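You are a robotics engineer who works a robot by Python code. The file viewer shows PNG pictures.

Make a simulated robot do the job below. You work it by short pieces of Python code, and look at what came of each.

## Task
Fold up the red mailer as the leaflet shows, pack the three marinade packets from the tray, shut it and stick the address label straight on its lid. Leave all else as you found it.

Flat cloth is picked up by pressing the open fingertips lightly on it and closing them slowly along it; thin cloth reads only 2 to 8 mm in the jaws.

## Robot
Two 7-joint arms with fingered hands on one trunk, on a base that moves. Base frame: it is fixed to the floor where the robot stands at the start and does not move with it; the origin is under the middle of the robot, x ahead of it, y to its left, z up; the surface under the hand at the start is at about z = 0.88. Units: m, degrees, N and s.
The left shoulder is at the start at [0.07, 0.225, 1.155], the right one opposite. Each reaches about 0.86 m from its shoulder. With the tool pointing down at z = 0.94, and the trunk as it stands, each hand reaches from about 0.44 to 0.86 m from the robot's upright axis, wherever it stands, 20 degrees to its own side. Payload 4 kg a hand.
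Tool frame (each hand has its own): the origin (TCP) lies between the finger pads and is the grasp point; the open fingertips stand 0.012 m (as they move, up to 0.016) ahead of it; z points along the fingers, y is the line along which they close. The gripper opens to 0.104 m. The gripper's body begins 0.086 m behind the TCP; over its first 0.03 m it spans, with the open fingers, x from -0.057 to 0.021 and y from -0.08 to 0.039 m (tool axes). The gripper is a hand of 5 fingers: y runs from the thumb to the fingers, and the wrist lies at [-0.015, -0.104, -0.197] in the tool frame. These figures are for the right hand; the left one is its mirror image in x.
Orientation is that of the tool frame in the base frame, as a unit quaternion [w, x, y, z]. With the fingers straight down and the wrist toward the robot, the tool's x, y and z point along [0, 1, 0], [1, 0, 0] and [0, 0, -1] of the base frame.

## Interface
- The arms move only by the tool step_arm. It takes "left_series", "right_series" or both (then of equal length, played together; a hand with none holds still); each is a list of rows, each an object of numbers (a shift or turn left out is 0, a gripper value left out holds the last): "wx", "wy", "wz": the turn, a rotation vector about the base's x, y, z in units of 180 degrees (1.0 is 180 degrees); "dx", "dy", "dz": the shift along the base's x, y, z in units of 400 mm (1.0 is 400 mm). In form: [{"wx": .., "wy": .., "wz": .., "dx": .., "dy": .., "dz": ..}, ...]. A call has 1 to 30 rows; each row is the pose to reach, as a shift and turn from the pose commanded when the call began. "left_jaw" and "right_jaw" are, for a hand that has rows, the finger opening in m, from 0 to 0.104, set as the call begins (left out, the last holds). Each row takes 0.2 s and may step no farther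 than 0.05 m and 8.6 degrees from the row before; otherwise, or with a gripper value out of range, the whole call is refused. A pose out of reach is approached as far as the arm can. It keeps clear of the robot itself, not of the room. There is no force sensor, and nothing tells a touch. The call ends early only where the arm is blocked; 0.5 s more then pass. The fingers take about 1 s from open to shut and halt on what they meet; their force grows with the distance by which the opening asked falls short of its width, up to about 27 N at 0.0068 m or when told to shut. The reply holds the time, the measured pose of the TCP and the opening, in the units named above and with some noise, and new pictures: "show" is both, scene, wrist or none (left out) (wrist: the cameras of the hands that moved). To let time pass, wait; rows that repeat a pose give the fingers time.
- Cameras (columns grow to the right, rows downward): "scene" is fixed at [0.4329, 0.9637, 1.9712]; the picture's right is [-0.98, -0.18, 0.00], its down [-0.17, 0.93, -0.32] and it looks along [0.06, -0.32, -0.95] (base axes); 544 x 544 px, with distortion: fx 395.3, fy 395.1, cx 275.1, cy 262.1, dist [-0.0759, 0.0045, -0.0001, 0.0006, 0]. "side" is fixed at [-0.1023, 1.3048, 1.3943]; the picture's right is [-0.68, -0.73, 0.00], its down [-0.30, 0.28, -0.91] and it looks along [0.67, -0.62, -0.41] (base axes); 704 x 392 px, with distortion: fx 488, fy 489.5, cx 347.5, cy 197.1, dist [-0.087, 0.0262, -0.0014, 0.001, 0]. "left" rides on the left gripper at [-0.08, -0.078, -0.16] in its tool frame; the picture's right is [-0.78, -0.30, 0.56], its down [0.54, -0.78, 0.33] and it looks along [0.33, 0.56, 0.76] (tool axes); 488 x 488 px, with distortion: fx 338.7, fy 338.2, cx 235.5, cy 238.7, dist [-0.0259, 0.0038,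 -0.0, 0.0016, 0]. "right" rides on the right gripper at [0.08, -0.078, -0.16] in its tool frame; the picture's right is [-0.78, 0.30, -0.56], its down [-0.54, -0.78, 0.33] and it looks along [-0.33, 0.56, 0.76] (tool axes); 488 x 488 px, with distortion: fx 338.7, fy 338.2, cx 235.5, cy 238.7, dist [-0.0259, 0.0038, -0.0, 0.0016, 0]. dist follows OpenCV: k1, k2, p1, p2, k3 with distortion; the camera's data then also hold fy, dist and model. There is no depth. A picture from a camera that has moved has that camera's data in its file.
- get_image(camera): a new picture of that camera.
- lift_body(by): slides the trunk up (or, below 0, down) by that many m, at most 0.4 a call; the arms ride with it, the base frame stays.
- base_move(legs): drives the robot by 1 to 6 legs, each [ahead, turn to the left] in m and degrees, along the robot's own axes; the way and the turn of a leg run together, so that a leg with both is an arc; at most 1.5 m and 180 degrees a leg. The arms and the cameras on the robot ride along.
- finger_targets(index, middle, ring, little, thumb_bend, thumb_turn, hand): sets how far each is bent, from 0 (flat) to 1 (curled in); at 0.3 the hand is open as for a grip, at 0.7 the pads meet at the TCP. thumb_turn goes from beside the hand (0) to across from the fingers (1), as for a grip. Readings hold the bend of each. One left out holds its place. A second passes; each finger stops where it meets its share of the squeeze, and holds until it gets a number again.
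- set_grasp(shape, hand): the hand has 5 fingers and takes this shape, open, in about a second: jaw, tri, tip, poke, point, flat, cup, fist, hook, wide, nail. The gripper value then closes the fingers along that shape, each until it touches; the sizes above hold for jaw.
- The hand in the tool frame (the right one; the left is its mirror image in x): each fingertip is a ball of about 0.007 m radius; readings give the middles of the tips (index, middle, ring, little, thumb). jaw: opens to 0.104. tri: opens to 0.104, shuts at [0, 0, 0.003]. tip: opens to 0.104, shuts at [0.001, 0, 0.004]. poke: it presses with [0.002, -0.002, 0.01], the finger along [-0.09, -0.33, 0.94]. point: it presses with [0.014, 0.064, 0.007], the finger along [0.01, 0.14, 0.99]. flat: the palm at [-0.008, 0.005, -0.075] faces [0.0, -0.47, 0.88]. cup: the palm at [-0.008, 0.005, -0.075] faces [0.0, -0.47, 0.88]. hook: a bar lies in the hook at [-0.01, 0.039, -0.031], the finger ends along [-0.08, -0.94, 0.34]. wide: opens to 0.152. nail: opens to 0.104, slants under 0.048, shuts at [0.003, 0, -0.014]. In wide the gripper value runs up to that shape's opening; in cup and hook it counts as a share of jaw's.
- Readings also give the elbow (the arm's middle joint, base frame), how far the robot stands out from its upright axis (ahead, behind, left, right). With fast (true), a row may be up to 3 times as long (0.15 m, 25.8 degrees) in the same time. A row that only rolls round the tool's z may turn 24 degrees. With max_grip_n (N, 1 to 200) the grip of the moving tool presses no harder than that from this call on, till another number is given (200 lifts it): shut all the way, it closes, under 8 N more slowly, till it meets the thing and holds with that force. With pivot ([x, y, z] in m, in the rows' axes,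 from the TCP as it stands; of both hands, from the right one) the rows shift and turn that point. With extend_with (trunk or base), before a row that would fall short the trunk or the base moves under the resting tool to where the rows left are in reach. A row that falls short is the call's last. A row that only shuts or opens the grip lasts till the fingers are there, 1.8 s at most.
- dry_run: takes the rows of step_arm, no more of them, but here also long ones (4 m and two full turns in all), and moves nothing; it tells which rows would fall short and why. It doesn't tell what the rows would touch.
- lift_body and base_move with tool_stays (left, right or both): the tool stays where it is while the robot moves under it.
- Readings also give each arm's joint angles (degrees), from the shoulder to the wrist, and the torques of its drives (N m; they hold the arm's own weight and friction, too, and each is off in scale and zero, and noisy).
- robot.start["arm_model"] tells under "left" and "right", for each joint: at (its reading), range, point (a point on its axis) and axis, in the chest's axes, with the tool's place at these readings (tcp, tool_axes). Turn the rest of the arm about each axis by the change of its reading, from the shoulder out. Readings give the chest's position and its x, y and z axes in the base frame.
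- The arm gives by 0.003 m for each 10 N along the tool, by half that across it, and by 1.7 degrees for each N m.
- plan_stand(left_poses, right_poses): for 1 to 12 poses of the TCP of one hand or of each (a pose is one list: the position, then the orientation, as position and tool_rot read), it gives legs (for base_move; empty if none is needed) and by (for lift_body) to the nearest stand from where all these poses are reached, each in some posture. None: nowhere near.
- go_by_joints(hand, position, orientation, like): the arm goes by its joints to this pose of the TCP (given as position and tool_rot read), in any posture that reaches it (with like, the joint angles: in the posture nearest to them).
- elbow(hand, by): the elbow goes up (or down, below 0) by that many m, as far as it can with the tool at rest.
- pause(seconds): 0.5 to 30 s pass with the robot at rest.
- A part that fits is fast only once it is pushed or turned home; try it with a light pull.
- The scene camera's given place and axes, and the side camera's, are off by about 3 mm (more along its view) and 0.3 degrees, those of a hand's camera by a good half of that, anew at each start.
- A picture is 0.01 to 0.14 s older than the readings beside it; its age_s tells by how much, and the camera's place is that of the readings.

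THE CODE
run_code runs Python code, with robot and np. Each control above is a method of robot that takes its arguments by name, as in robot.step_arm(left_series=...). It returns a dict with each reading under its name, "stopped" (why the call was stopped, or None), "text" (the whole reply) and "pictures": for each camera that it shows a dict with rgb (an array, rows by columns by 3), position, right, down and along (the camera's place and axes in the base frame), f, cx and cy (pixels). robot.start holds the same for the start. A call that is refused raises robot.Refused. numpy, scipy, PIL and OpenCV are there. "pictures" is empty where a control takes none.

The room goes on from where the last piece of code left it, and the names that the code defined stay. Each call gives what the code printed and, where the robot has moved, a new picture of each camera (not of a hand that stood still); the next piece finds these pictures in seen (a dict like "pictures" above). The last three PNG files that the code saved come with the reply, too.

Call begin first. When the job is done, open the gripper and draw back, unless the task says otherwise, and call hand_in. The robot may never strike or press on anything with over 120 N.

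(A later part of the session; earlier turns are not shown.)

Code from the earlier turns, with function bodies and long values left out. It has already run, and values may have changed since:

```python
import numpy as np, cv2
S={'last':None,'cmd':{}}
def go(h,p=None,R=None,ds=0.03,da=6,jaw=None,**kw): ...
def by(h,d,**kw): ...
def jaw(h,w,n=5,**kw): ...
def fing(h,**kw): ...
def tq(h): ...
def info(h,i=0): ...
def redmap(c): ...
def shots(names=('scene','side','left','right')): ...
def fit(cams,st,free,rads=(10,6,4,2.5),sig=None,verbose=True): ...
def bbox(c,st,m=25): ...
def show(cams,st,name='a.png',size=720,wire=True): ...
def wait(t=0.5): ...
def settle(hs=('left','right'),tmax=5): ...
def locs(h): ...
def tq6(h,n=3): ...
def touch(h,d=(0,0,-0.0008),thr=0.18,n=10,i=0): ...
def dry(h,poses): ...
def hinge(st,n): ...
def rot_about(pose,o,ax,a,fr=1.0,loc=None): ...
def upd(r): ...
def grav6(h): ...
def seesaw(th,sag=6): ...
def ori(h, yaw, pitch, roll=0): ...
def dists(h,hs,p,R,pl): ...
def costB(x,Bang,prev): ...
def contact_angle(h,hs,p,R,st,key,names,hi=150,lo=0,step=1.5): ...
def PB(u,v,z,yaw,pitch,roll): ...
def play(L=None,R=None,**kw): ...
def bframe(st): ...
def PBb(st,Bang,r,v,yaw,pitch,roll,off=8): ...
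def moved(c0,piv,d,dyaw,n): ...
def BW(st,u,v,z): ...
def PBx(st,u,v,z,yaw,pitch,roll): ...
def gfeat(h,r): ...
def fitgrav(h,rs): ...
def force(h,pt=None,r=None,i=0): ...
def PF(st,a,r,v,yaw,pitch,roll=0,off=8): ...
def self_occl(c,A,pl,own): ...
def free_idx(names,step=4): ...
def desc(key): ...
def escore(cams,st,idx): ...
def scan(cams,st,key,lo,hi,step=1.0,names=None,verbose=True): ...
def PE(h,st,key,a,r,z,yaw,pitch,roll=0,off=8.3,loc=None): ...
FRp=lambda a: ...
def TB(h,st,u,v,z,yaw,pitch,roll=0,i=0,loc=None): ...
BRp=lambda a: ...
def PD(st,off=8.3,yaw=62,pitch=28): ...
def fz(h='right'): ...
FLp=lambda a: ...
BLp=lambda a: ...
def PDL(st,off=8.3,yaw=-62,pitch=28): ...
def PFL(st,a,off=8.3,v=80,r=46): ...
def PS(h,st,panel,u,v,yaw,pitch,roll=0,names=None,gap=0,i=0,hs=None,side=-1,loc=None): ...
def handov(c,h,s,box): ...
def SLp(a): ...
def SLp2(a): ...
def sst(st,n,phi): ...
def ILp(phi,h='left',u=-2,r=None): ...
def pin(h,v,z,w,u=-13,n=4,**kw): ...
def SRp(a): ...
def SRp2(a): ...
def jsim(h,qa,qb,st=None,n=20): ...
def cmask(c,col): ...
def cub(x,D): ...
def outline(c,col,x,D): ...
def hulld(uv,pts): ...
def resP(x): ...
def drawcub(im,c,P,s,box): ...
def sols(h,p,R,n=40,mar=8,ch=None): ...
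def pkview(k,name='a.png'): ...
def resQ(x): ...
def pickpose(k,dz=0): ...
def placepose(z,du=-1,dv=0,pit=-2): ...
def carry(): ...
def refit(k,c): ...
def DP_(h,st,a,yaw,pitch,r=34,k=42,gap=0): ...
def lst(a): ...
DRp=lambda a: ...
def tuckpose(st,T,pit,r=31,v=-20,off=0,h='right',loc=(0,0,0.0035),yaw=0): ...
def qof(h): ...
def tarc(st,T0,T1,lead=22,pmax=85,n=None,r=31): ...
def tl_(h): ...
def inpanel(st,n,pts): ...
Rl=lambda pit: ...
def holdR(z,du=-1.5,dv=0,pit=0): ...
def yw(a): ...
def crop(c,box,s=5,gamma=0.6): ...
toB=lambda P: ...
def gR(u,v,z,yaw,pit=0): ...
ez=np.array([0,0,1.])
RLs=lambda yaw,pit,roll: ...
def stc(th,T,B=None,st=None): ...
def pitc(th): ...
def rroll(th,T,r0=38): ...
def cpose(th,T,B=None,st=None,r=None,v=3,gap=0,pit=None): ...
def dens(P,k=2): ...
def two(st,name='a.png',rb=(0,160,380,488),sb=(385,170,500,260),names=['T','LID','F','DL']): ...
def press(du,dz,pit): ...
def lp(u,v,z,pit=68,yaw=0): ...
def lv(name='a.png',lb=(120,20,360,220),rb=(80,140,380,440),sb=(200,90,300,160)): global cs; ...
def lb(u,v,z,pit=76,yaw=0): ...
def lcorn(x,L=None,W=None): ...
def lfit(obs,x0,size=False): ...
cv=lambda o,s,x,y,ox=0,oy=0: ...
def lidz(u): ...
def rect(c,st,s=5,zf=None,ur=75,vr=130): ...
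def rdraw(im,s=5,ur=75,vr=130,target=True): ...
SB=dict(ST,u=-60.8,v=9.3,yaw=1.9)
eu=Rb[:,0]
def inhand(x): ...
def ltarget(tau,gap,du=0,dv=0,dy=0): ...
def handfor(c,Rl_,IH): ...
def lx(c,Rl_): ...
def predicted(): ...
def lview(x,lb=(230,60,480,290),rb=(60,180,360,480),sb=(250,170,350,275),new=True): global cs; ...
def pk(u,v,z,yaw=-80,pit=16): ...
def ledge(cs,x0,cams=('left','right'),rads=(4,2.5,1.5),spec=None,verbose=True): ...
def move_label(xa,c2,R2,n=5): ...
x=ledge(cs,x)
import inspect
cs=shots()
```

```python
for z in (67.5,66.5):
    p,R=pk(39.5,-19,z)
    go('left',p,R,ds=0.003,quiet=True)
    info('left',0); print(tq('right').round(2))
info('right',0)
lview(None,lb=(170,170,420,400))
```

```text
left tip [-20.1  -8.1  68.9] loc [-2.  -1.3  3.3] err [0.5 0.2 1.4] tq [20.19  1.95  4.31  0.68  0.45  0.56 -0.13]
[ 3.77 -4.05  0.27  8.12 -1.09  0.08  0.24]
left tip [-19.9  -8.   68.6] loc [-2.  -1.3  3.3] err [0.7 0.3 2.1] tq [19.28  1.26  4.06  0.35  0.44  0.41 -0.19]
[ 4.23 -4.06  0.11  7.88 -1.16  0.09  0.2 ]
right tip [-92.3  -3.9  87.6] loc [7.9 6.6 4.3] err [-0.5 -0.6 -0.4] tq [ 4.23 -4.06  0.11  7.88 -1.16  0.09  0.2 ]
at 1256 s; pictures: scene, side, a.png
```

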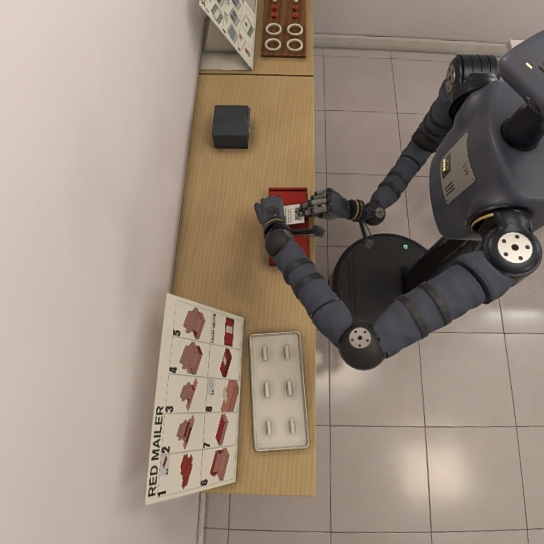

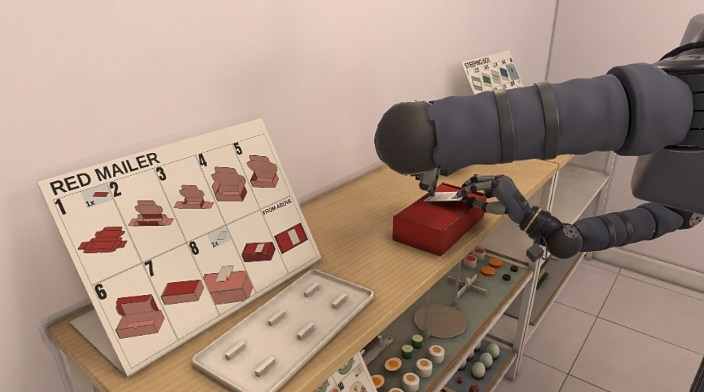

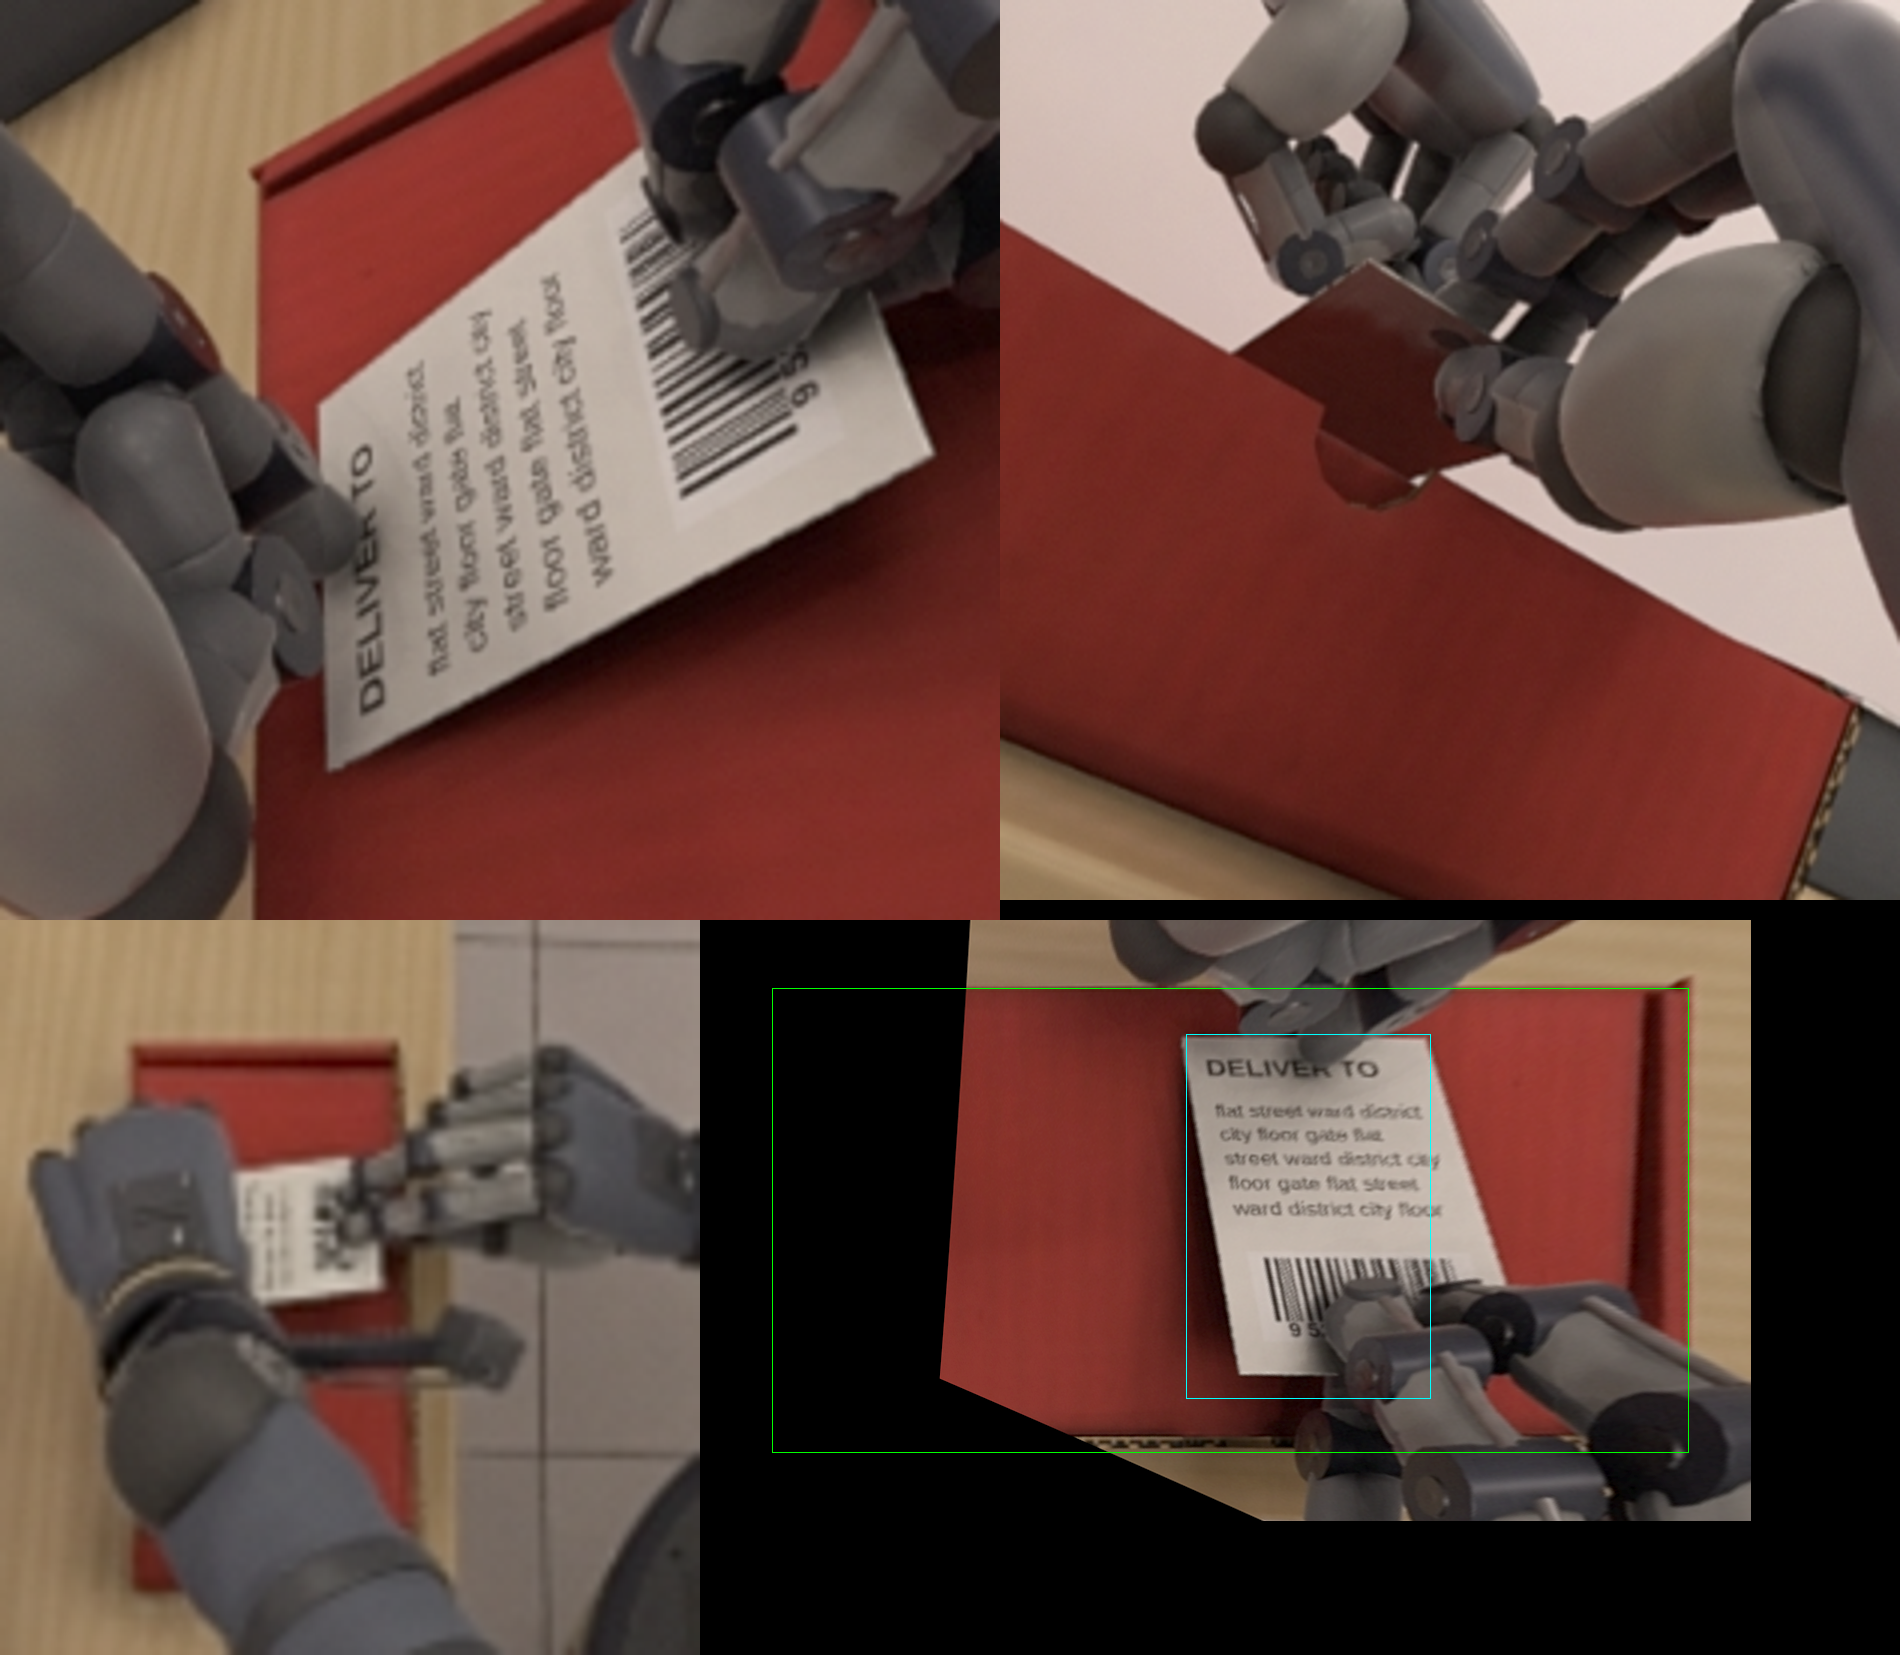

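```python
p,R=pk(39.5,-19,65.3)
go('left',p,R,ds=0.003,quiet=True)
info('left',0); print(tq('right').round(2))
print(S['last']['right_bend'])
fing('right',index=0.58,middle=0.58)
print(S['last']['right_bend'])
info('left',0)
for i in (0,1,4): info('right',i)
lview(None,lb=(170,170,420,400))
```

```text
left tip [-19.1  -9.7  69.1] loc [-1.8  0.5  3.2] err [1.  0.2 3.2] tq [18.06  1.89  3.19  0.41  0.28  0.13 -0.21]
[ 4.69 -4.43  0.3   8.05 -1.23  0.15  0.27]
[0.7, 0.7, 1.0, 1.0, 0.7, 1.0]
[0.65, 0.66, 1.0, 1.0, 0.7, 1.0]
left tip [-19.   -9.3  68.9] loc [-1.8  0.5  3.2] err [1.1 0.6 3. ] tq [18.27  1.17  3.27  0.47  0.23  0.27 -0.19]
right tip [-91.1  -2.1  93.2] loc [ 9.3 12.4  4.4] err [-0.8 -0.5 -0.4] tq [ 4.17 -4.06  0.46  8.28 -1.15  0.11  0.23]
right tip [-91.2 -18.6  94.1] loc [-7.1 12.7  3.2] err [-0.8 -0.5 -0.4] tq [ 4.17 -4.06  0.46  8.28 -1.15  0.11  0.23]
right tip [-96.9 -11.9  76.5] loc [ 0.2 -5.5  2.7] err [-0.8 -0.5 -0.4] tq [ 4.17 -4.06  0.46  8.28 -1.15  0.11  0.23]
at 1257 s; pictures: scene, right, side, a.png
```

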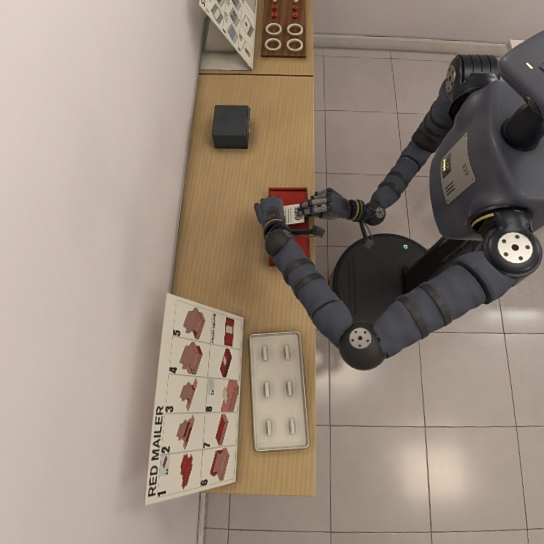

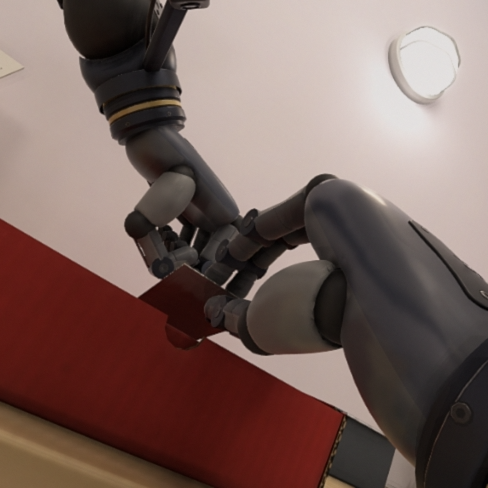

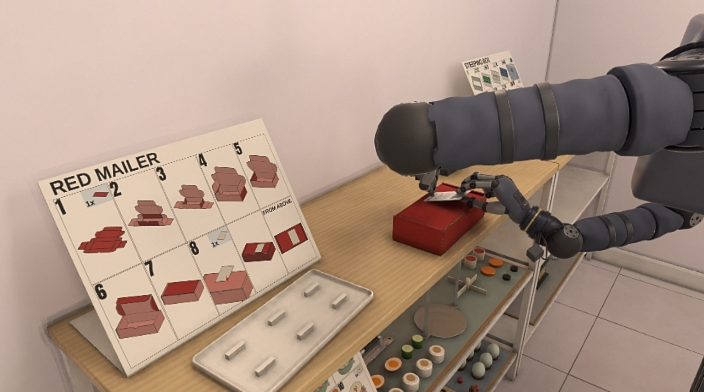

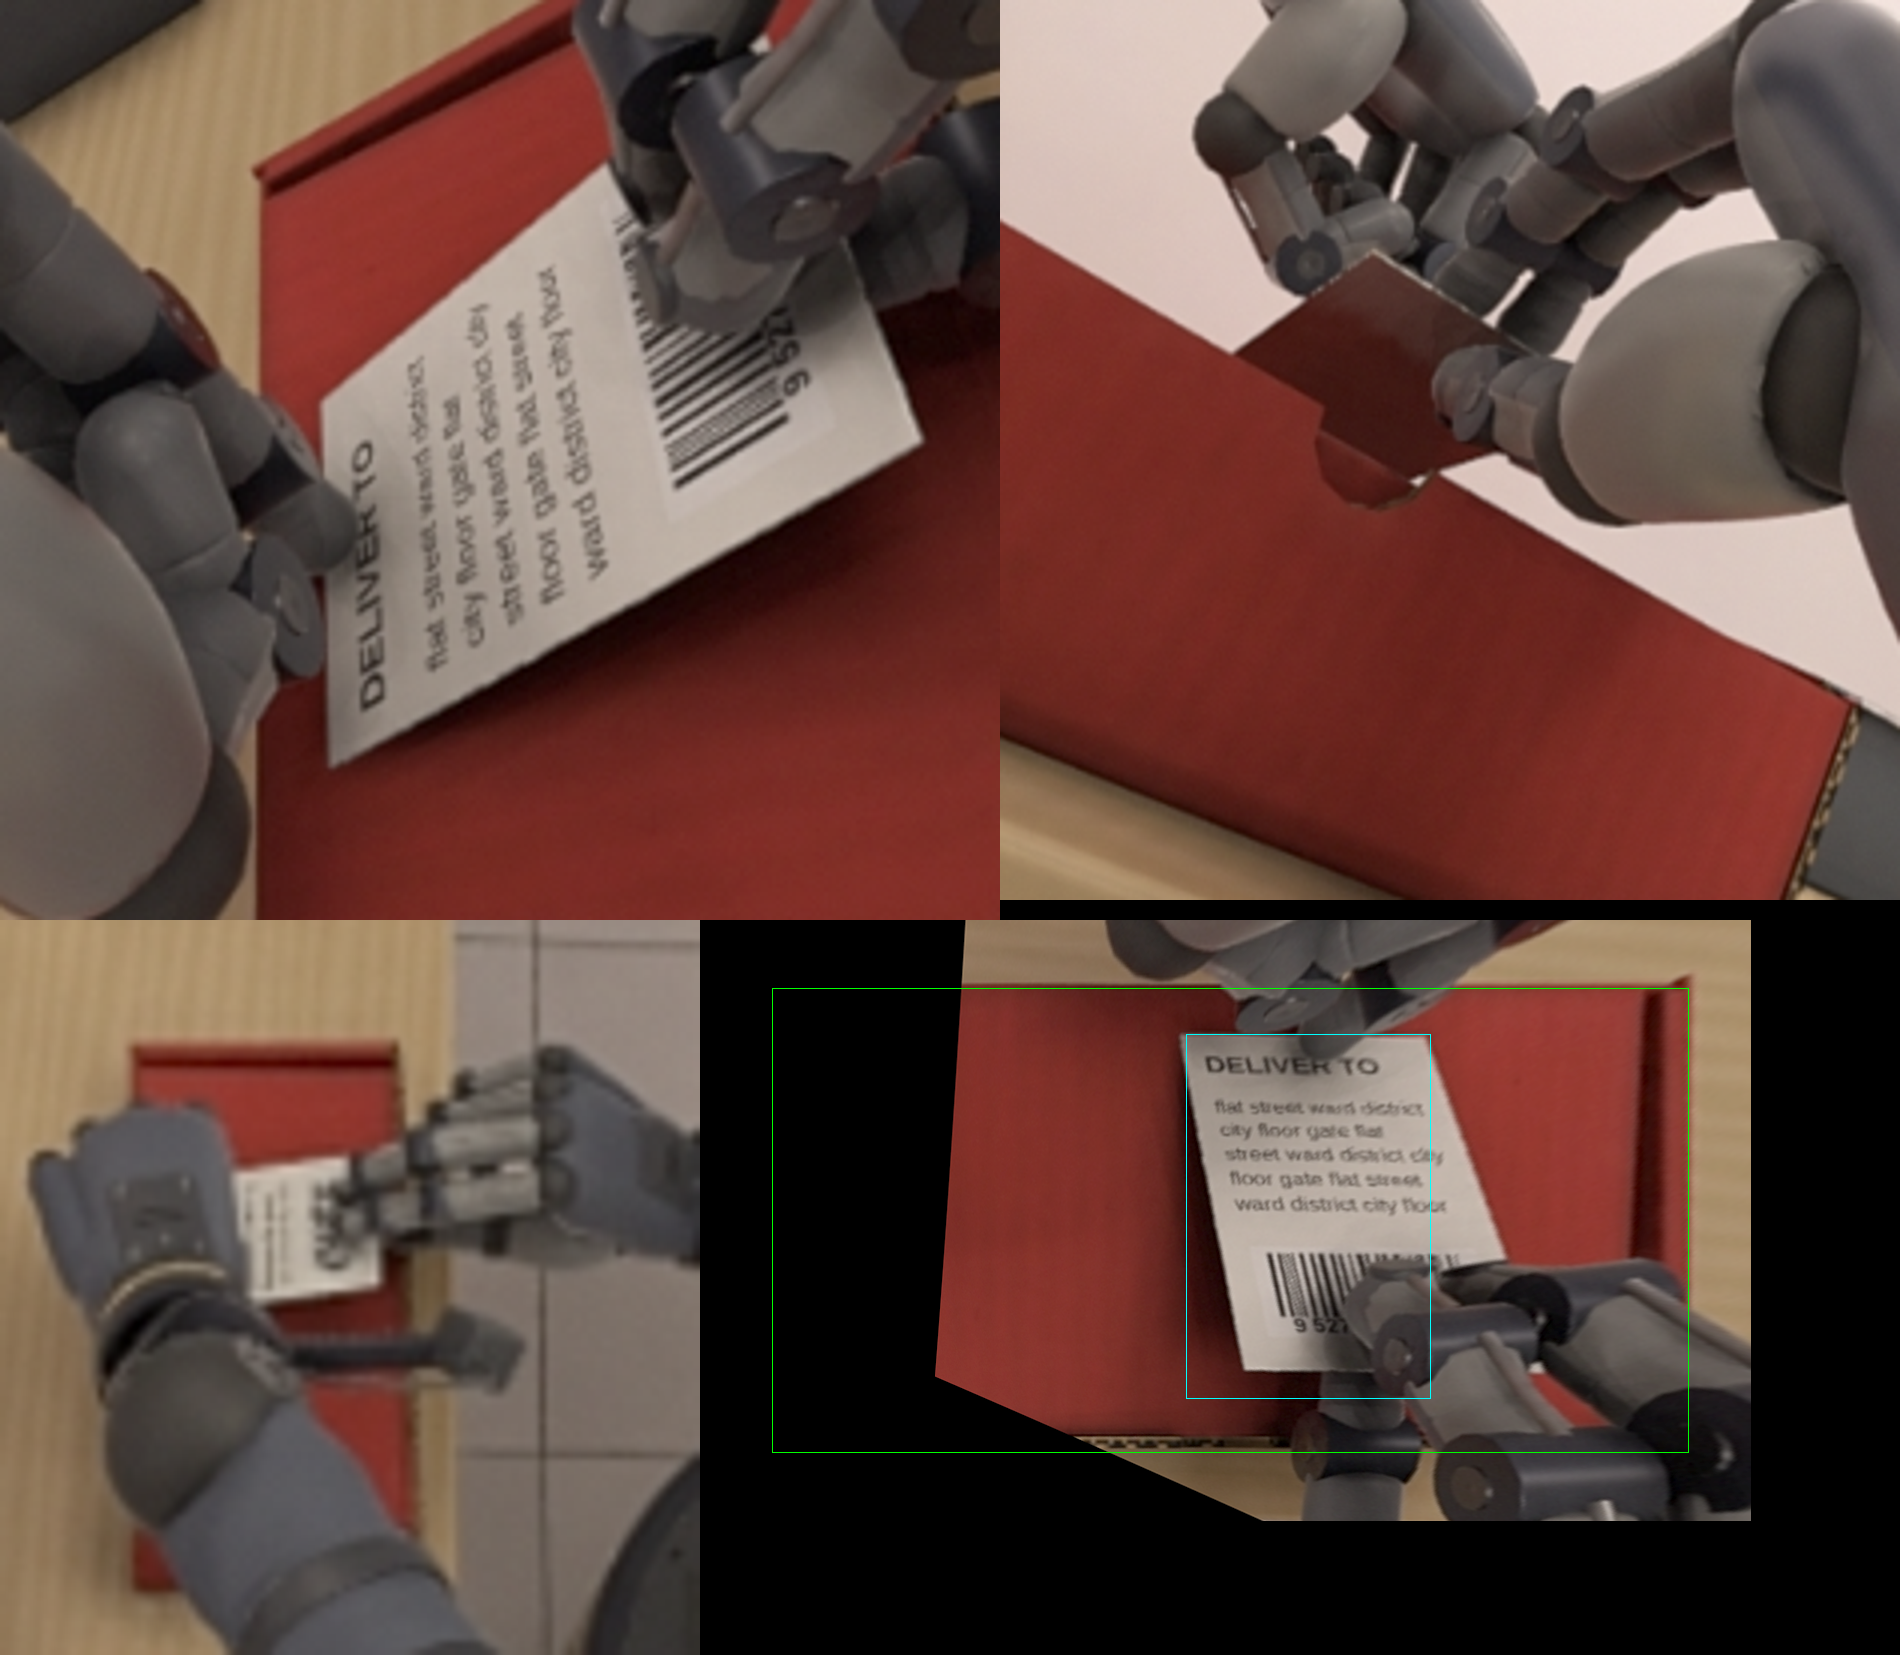

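```python
print(eu,ez)
by('right',-eu*0.008,ds=0.002,quiet=True)
info('left',0); info('right',4)
lview(None,lb=(170,170,420,400))
```

```text
[0.9994 0.0358 0.    ] [0. 0. 1.]
left tip [-19.3 -10.2  68.6] loc [-2.4  1.2  3.8] err [1.2 0.7 3.1] tq [18.15  1.64  3.18  0.71  0.29  0.24 -0.14]
right tip [-104.7  -12.4   76.7] loc [ 0.2 -5.5  2.7] err [-0.7 -0.7 -0.2] tq [ 3.51 -4.16  0.15  8.11 -1.15  0.07  0.25]
at 1259 s; pictures: scene, right, side, a.png
```

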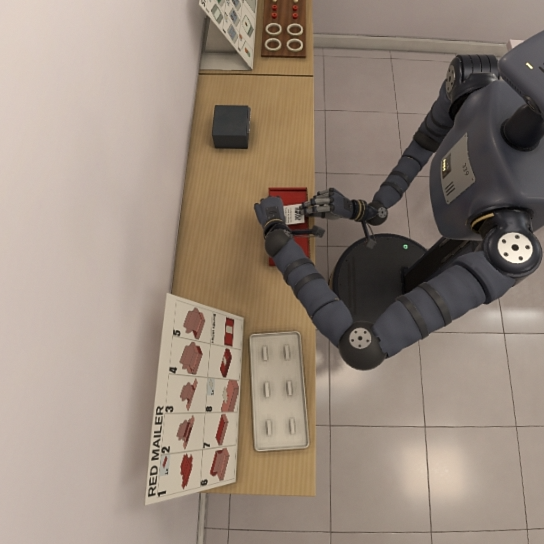

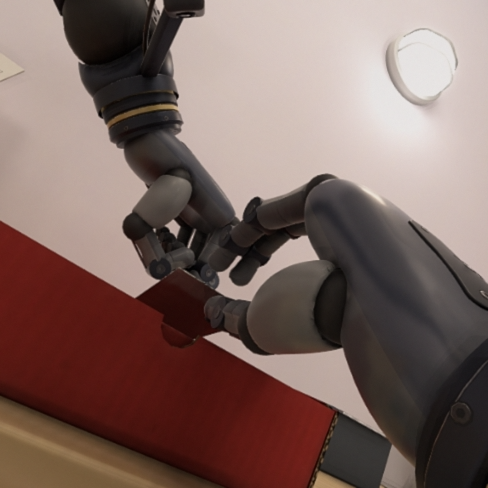

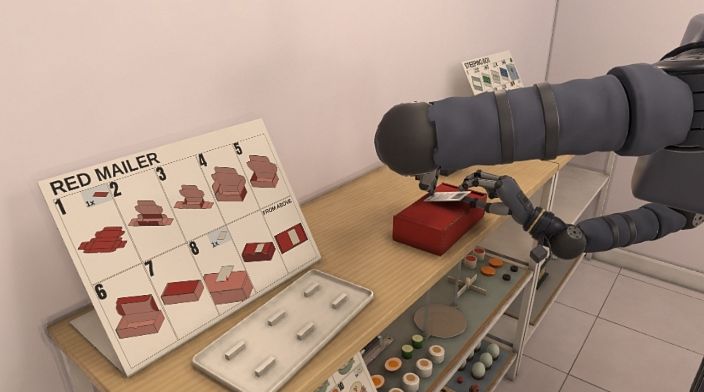

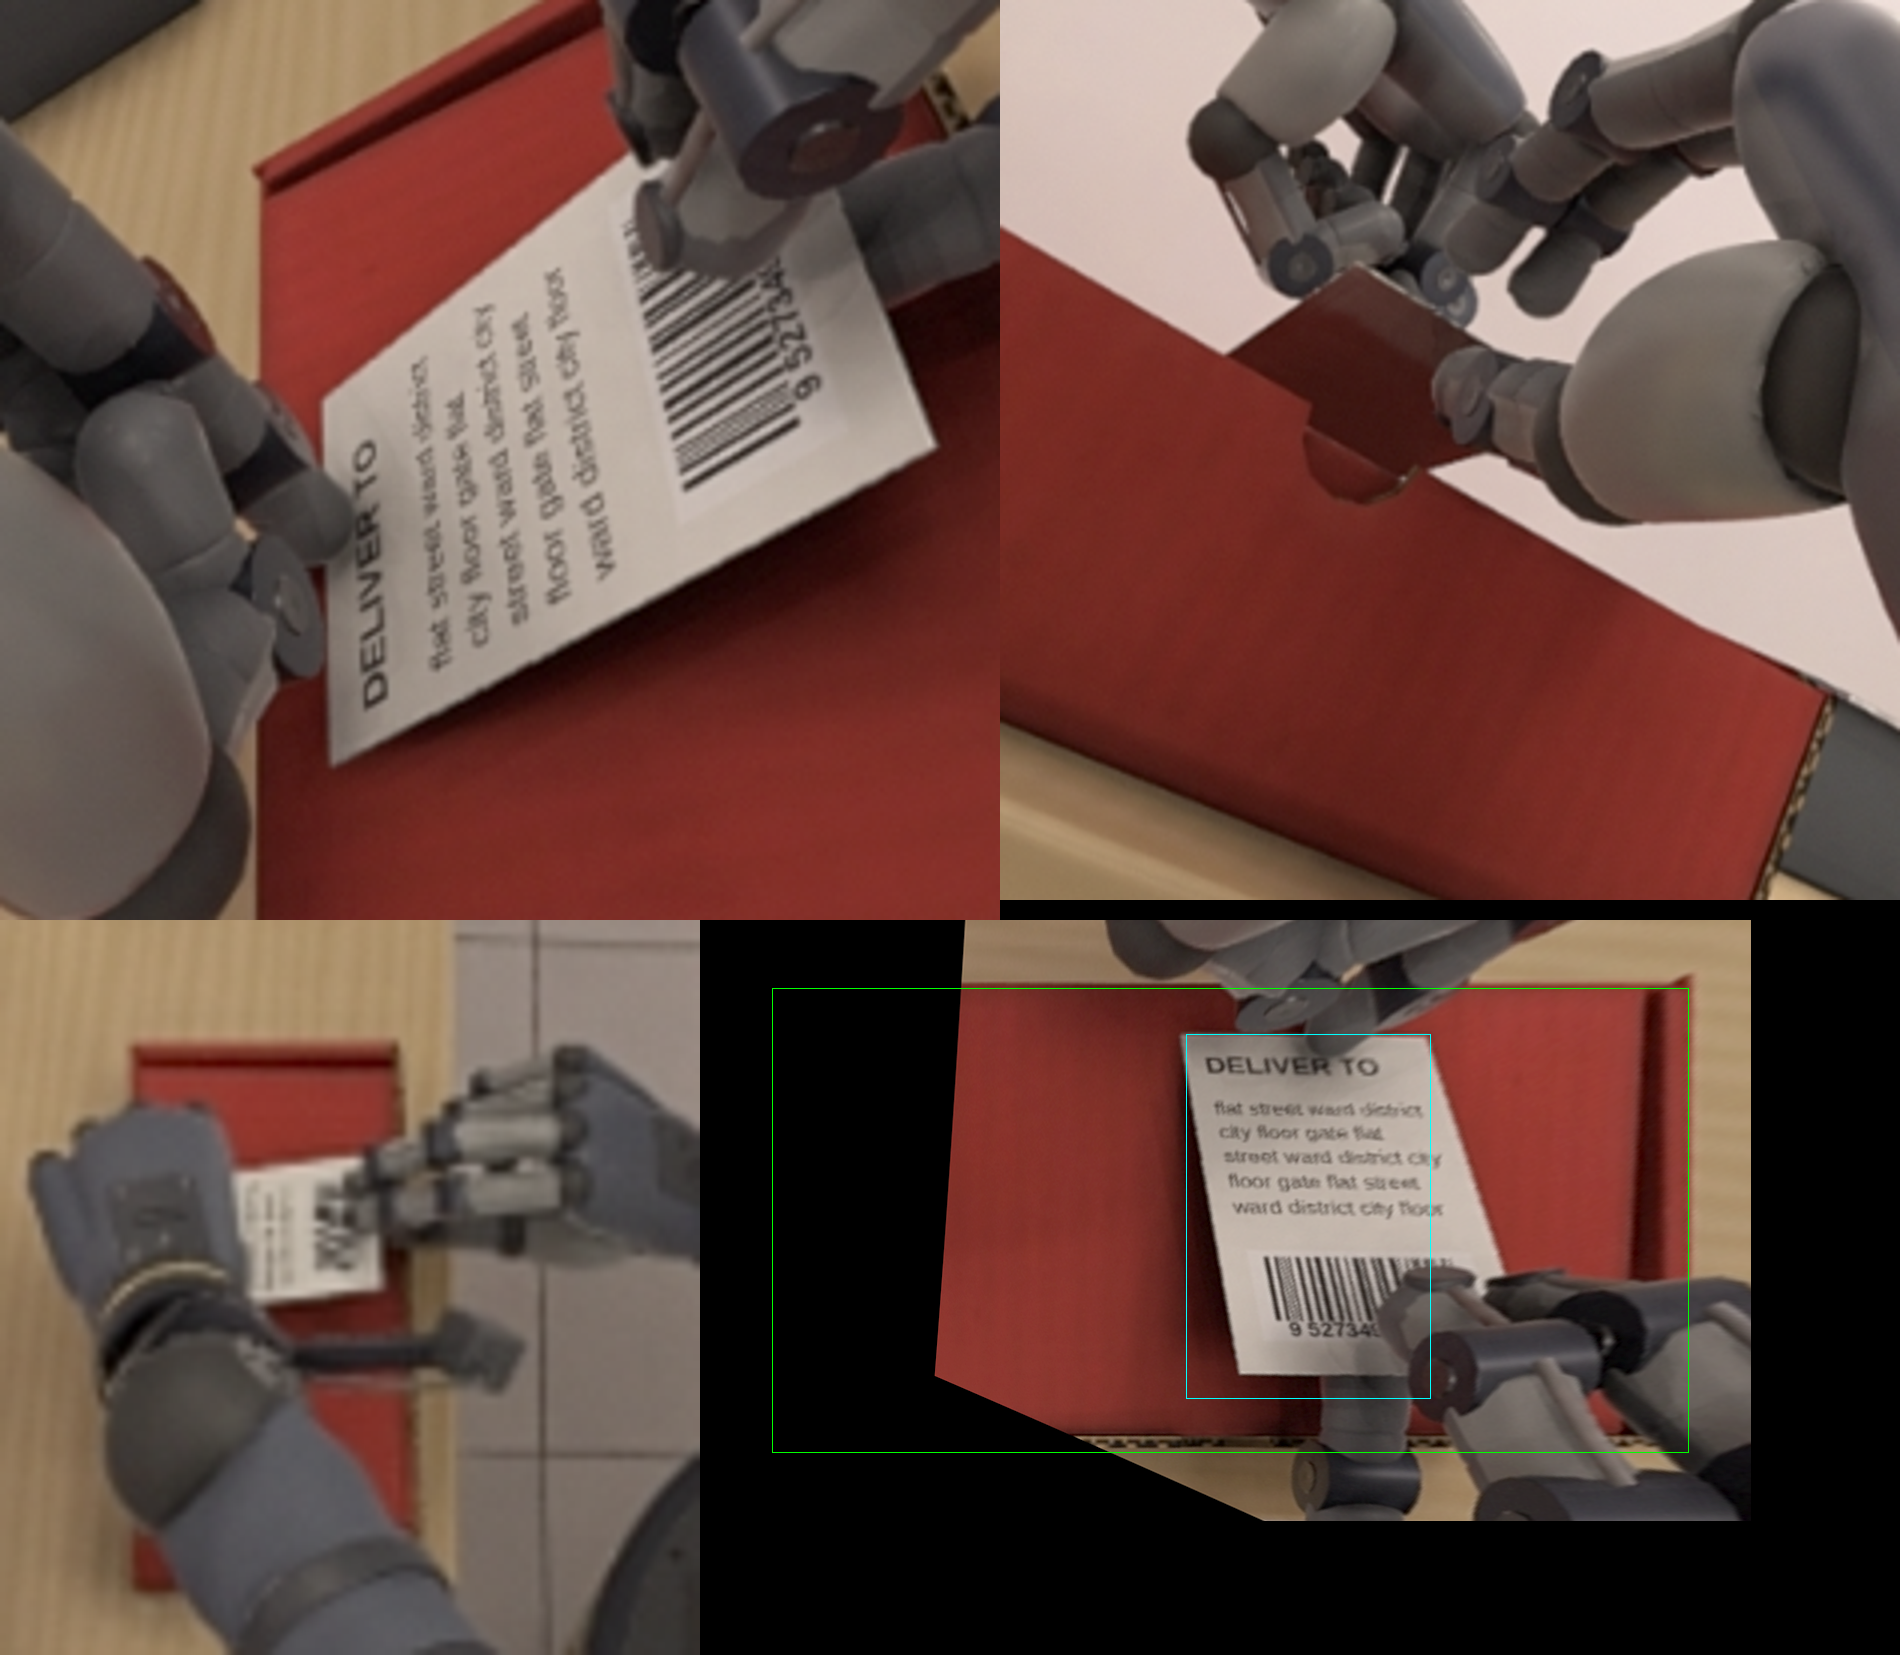

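```python
by('right',-eu*0.020,ds=0.002,quiet=True)
info('left',0); info('right',4)
lview(None,lb=(170,170,420,400))
```

```text
left tip [-23.1  -4.9  67.1] loc [-2.3 -3.9  1. ] err [-1.5  0.4  0.3] tq [19.98  1.96  3.95  0.71  0.36  0.48 -0.14]
right tip [-123.4  -13.5   77.9] loc [-0.5 -3.9  2.7] err [ 0.2 -0.4 -0.5] tq [ 3.24 -3.41 -0.11  7.99 -1.22  0.12  0.25]
at 1261 s; pictures: scene, right, side, a.png
```

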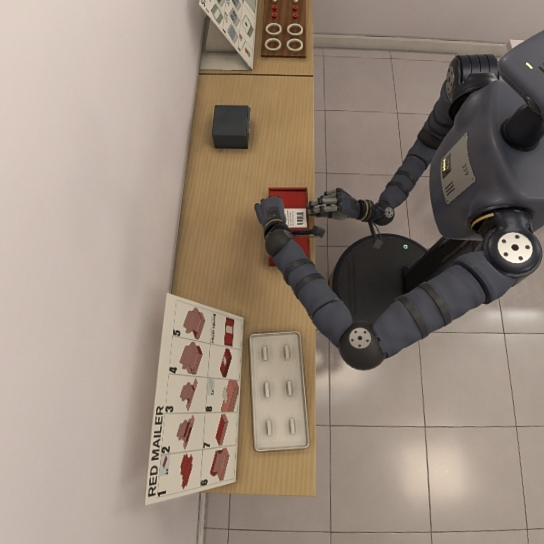

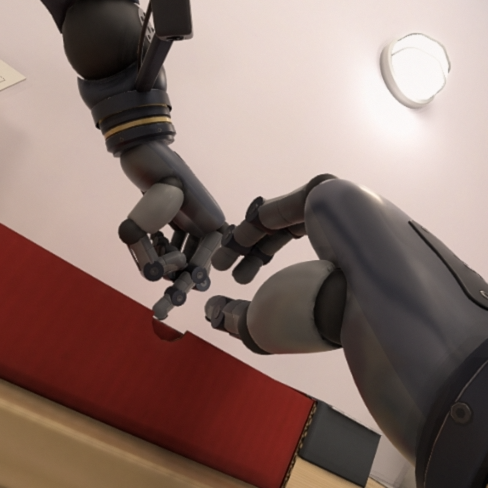

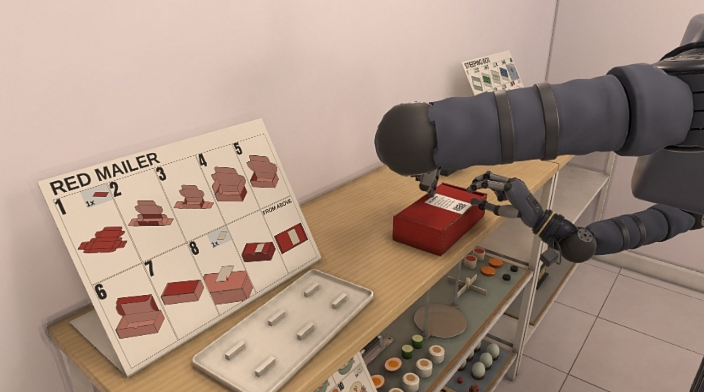

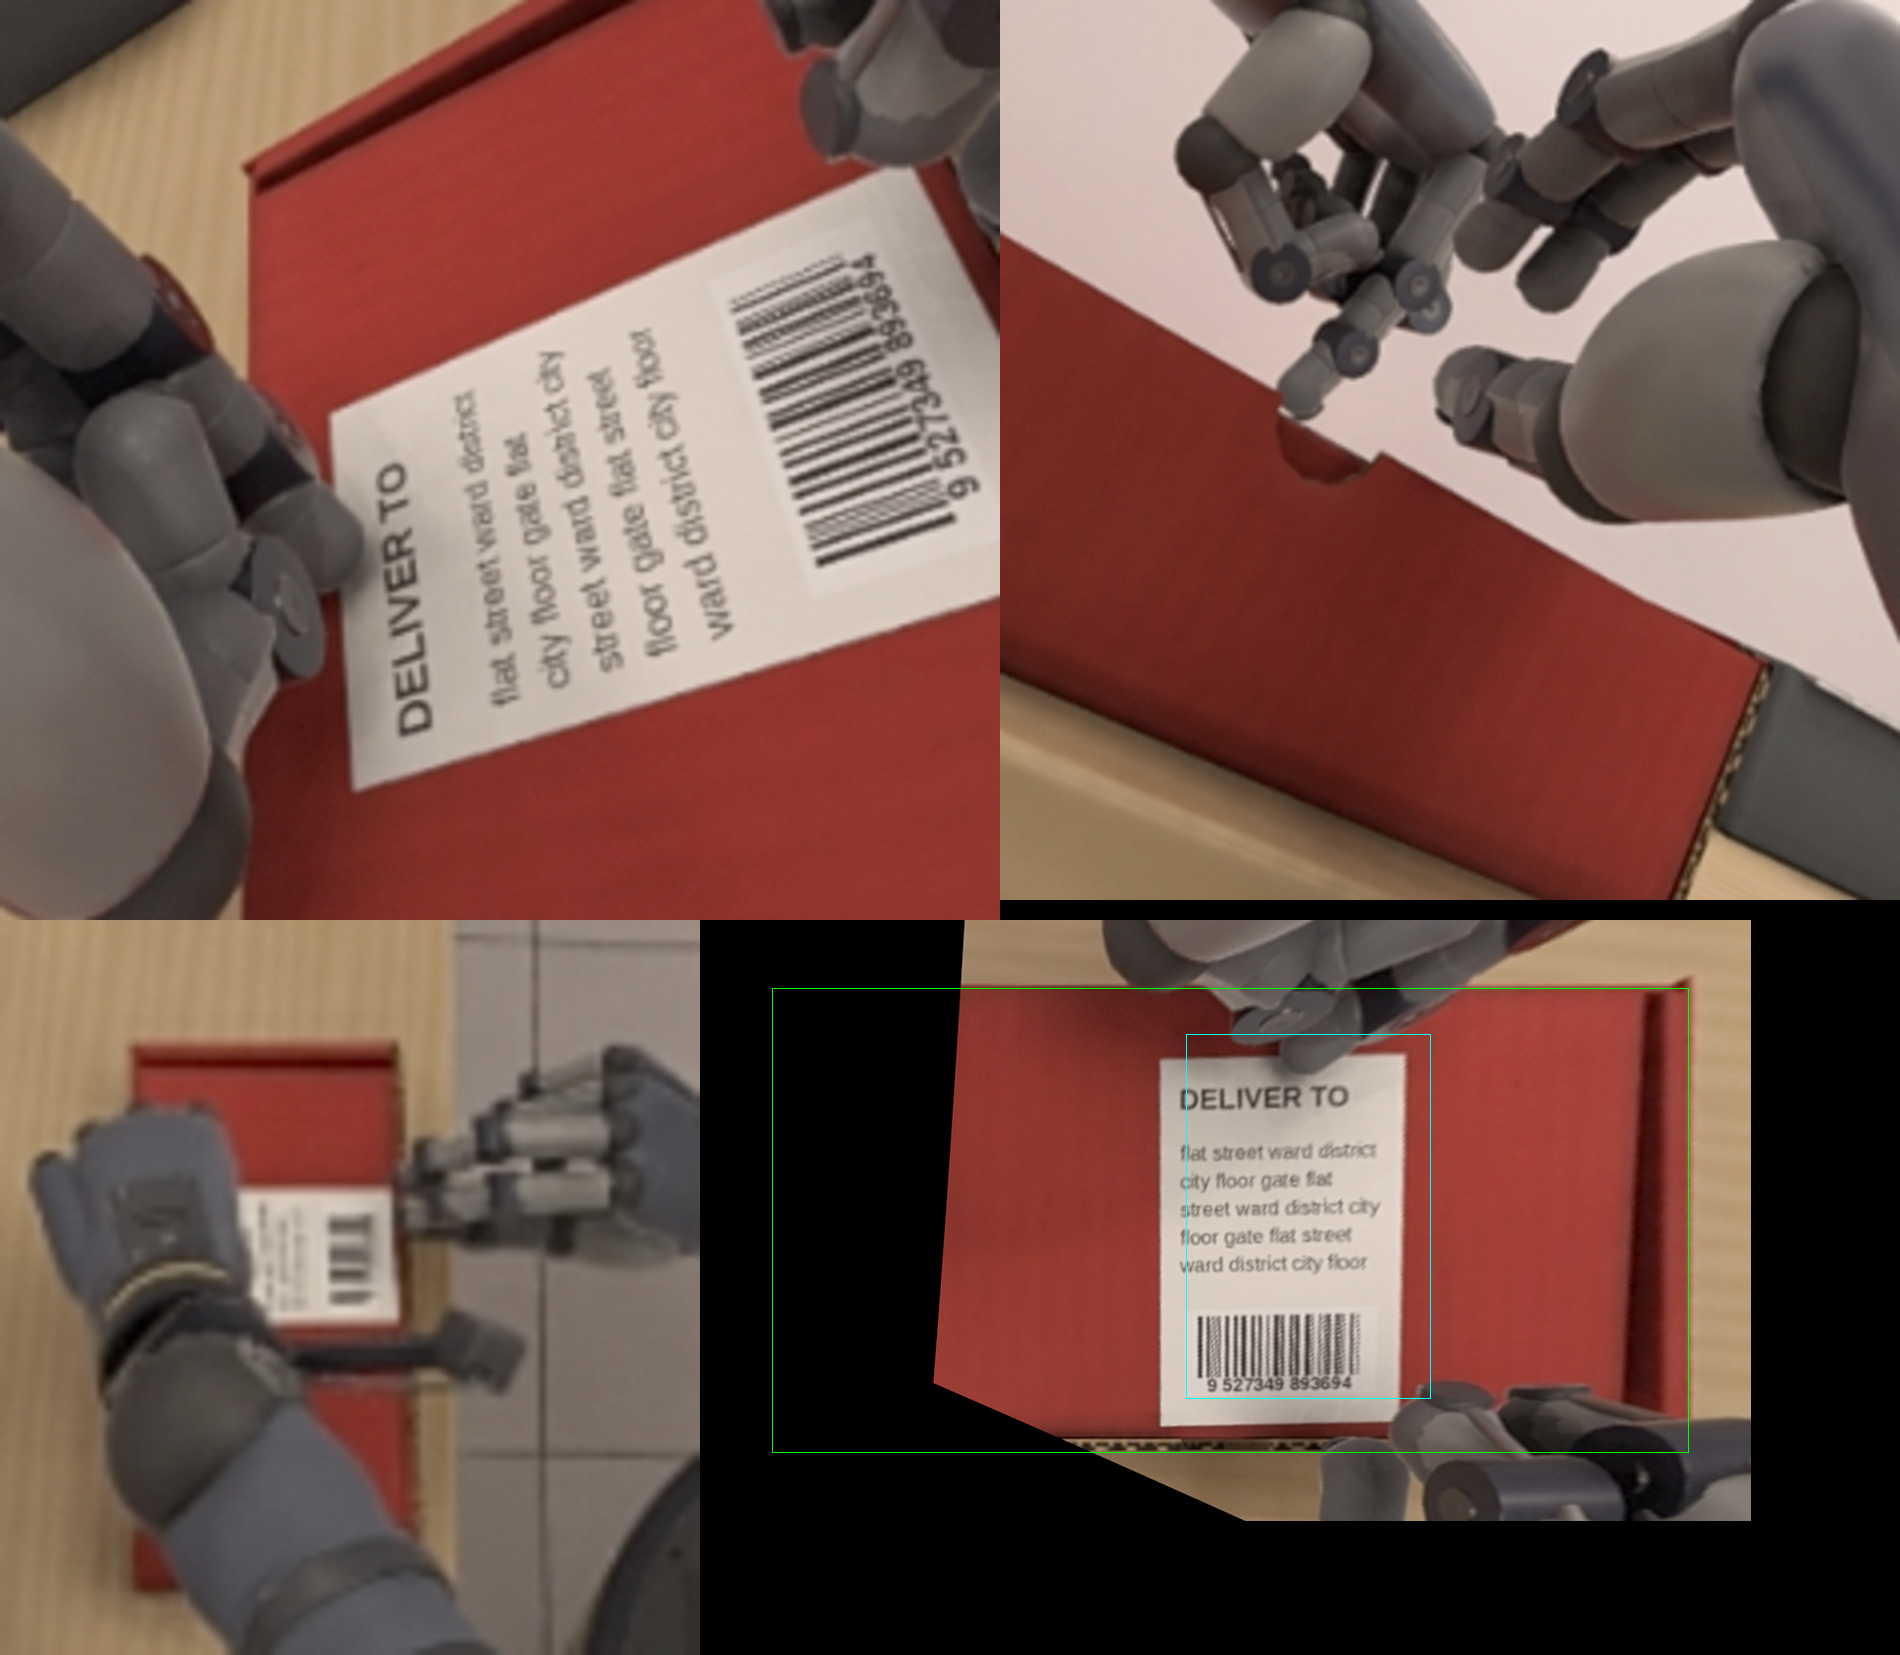

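```python
print(S['last']['left_bend'])
c0=BW(SB,-4.5,-13,58.5)*1000
x0=np.array([c0[0],c0[1],c0[2],2.6,-2.5,0])
cs=shots()
r=ledge(cs,x0)
print(r)
```

```text
[0.73, 0.93, 0.95, 0.96, 1.0, 1.0]
n 74 rms 0.29 rel yaw 1.59 tau -3.2 roll 0.57 [[-52.1, 16.1, 58.1], [38.8, 18.6, 63.3], [40.5, -42.3, 62.7], [-50.3, -44.9, 57.5]]
[-66.1076  -4.0138  60.4219   3.6399  -3.2496   0.5736]
at 1261 s; pictures: none, as the robot has not moved
```

```python
p,R=pk(39.5,-19,78)
go('left',p,R,ds=0.003,quiet=True)
by('right',-eu*0.030+ez*0.01,ds=0.008,quiet=True)
p,R=pk(-5,-13,85)
go('left',p,R,ds=0.008,quiet=True)
info('left',0); print(S['last']['left_bend'])
lview(None,lb=(170,170,420,400))
```

```text
left tip [-67.3  -4.   85.3] loc [-2.8 -1.1  2.8] err [-1.9 -0.1  0.3] tq [19.    1.59  4.37  0.38  0.41  0.57 -0.15]
[0.71, 0.93, 0.95, 0.96, 1.0, 1.0]
at 1265 s; pictures: scene, right, left, side, a.png
```

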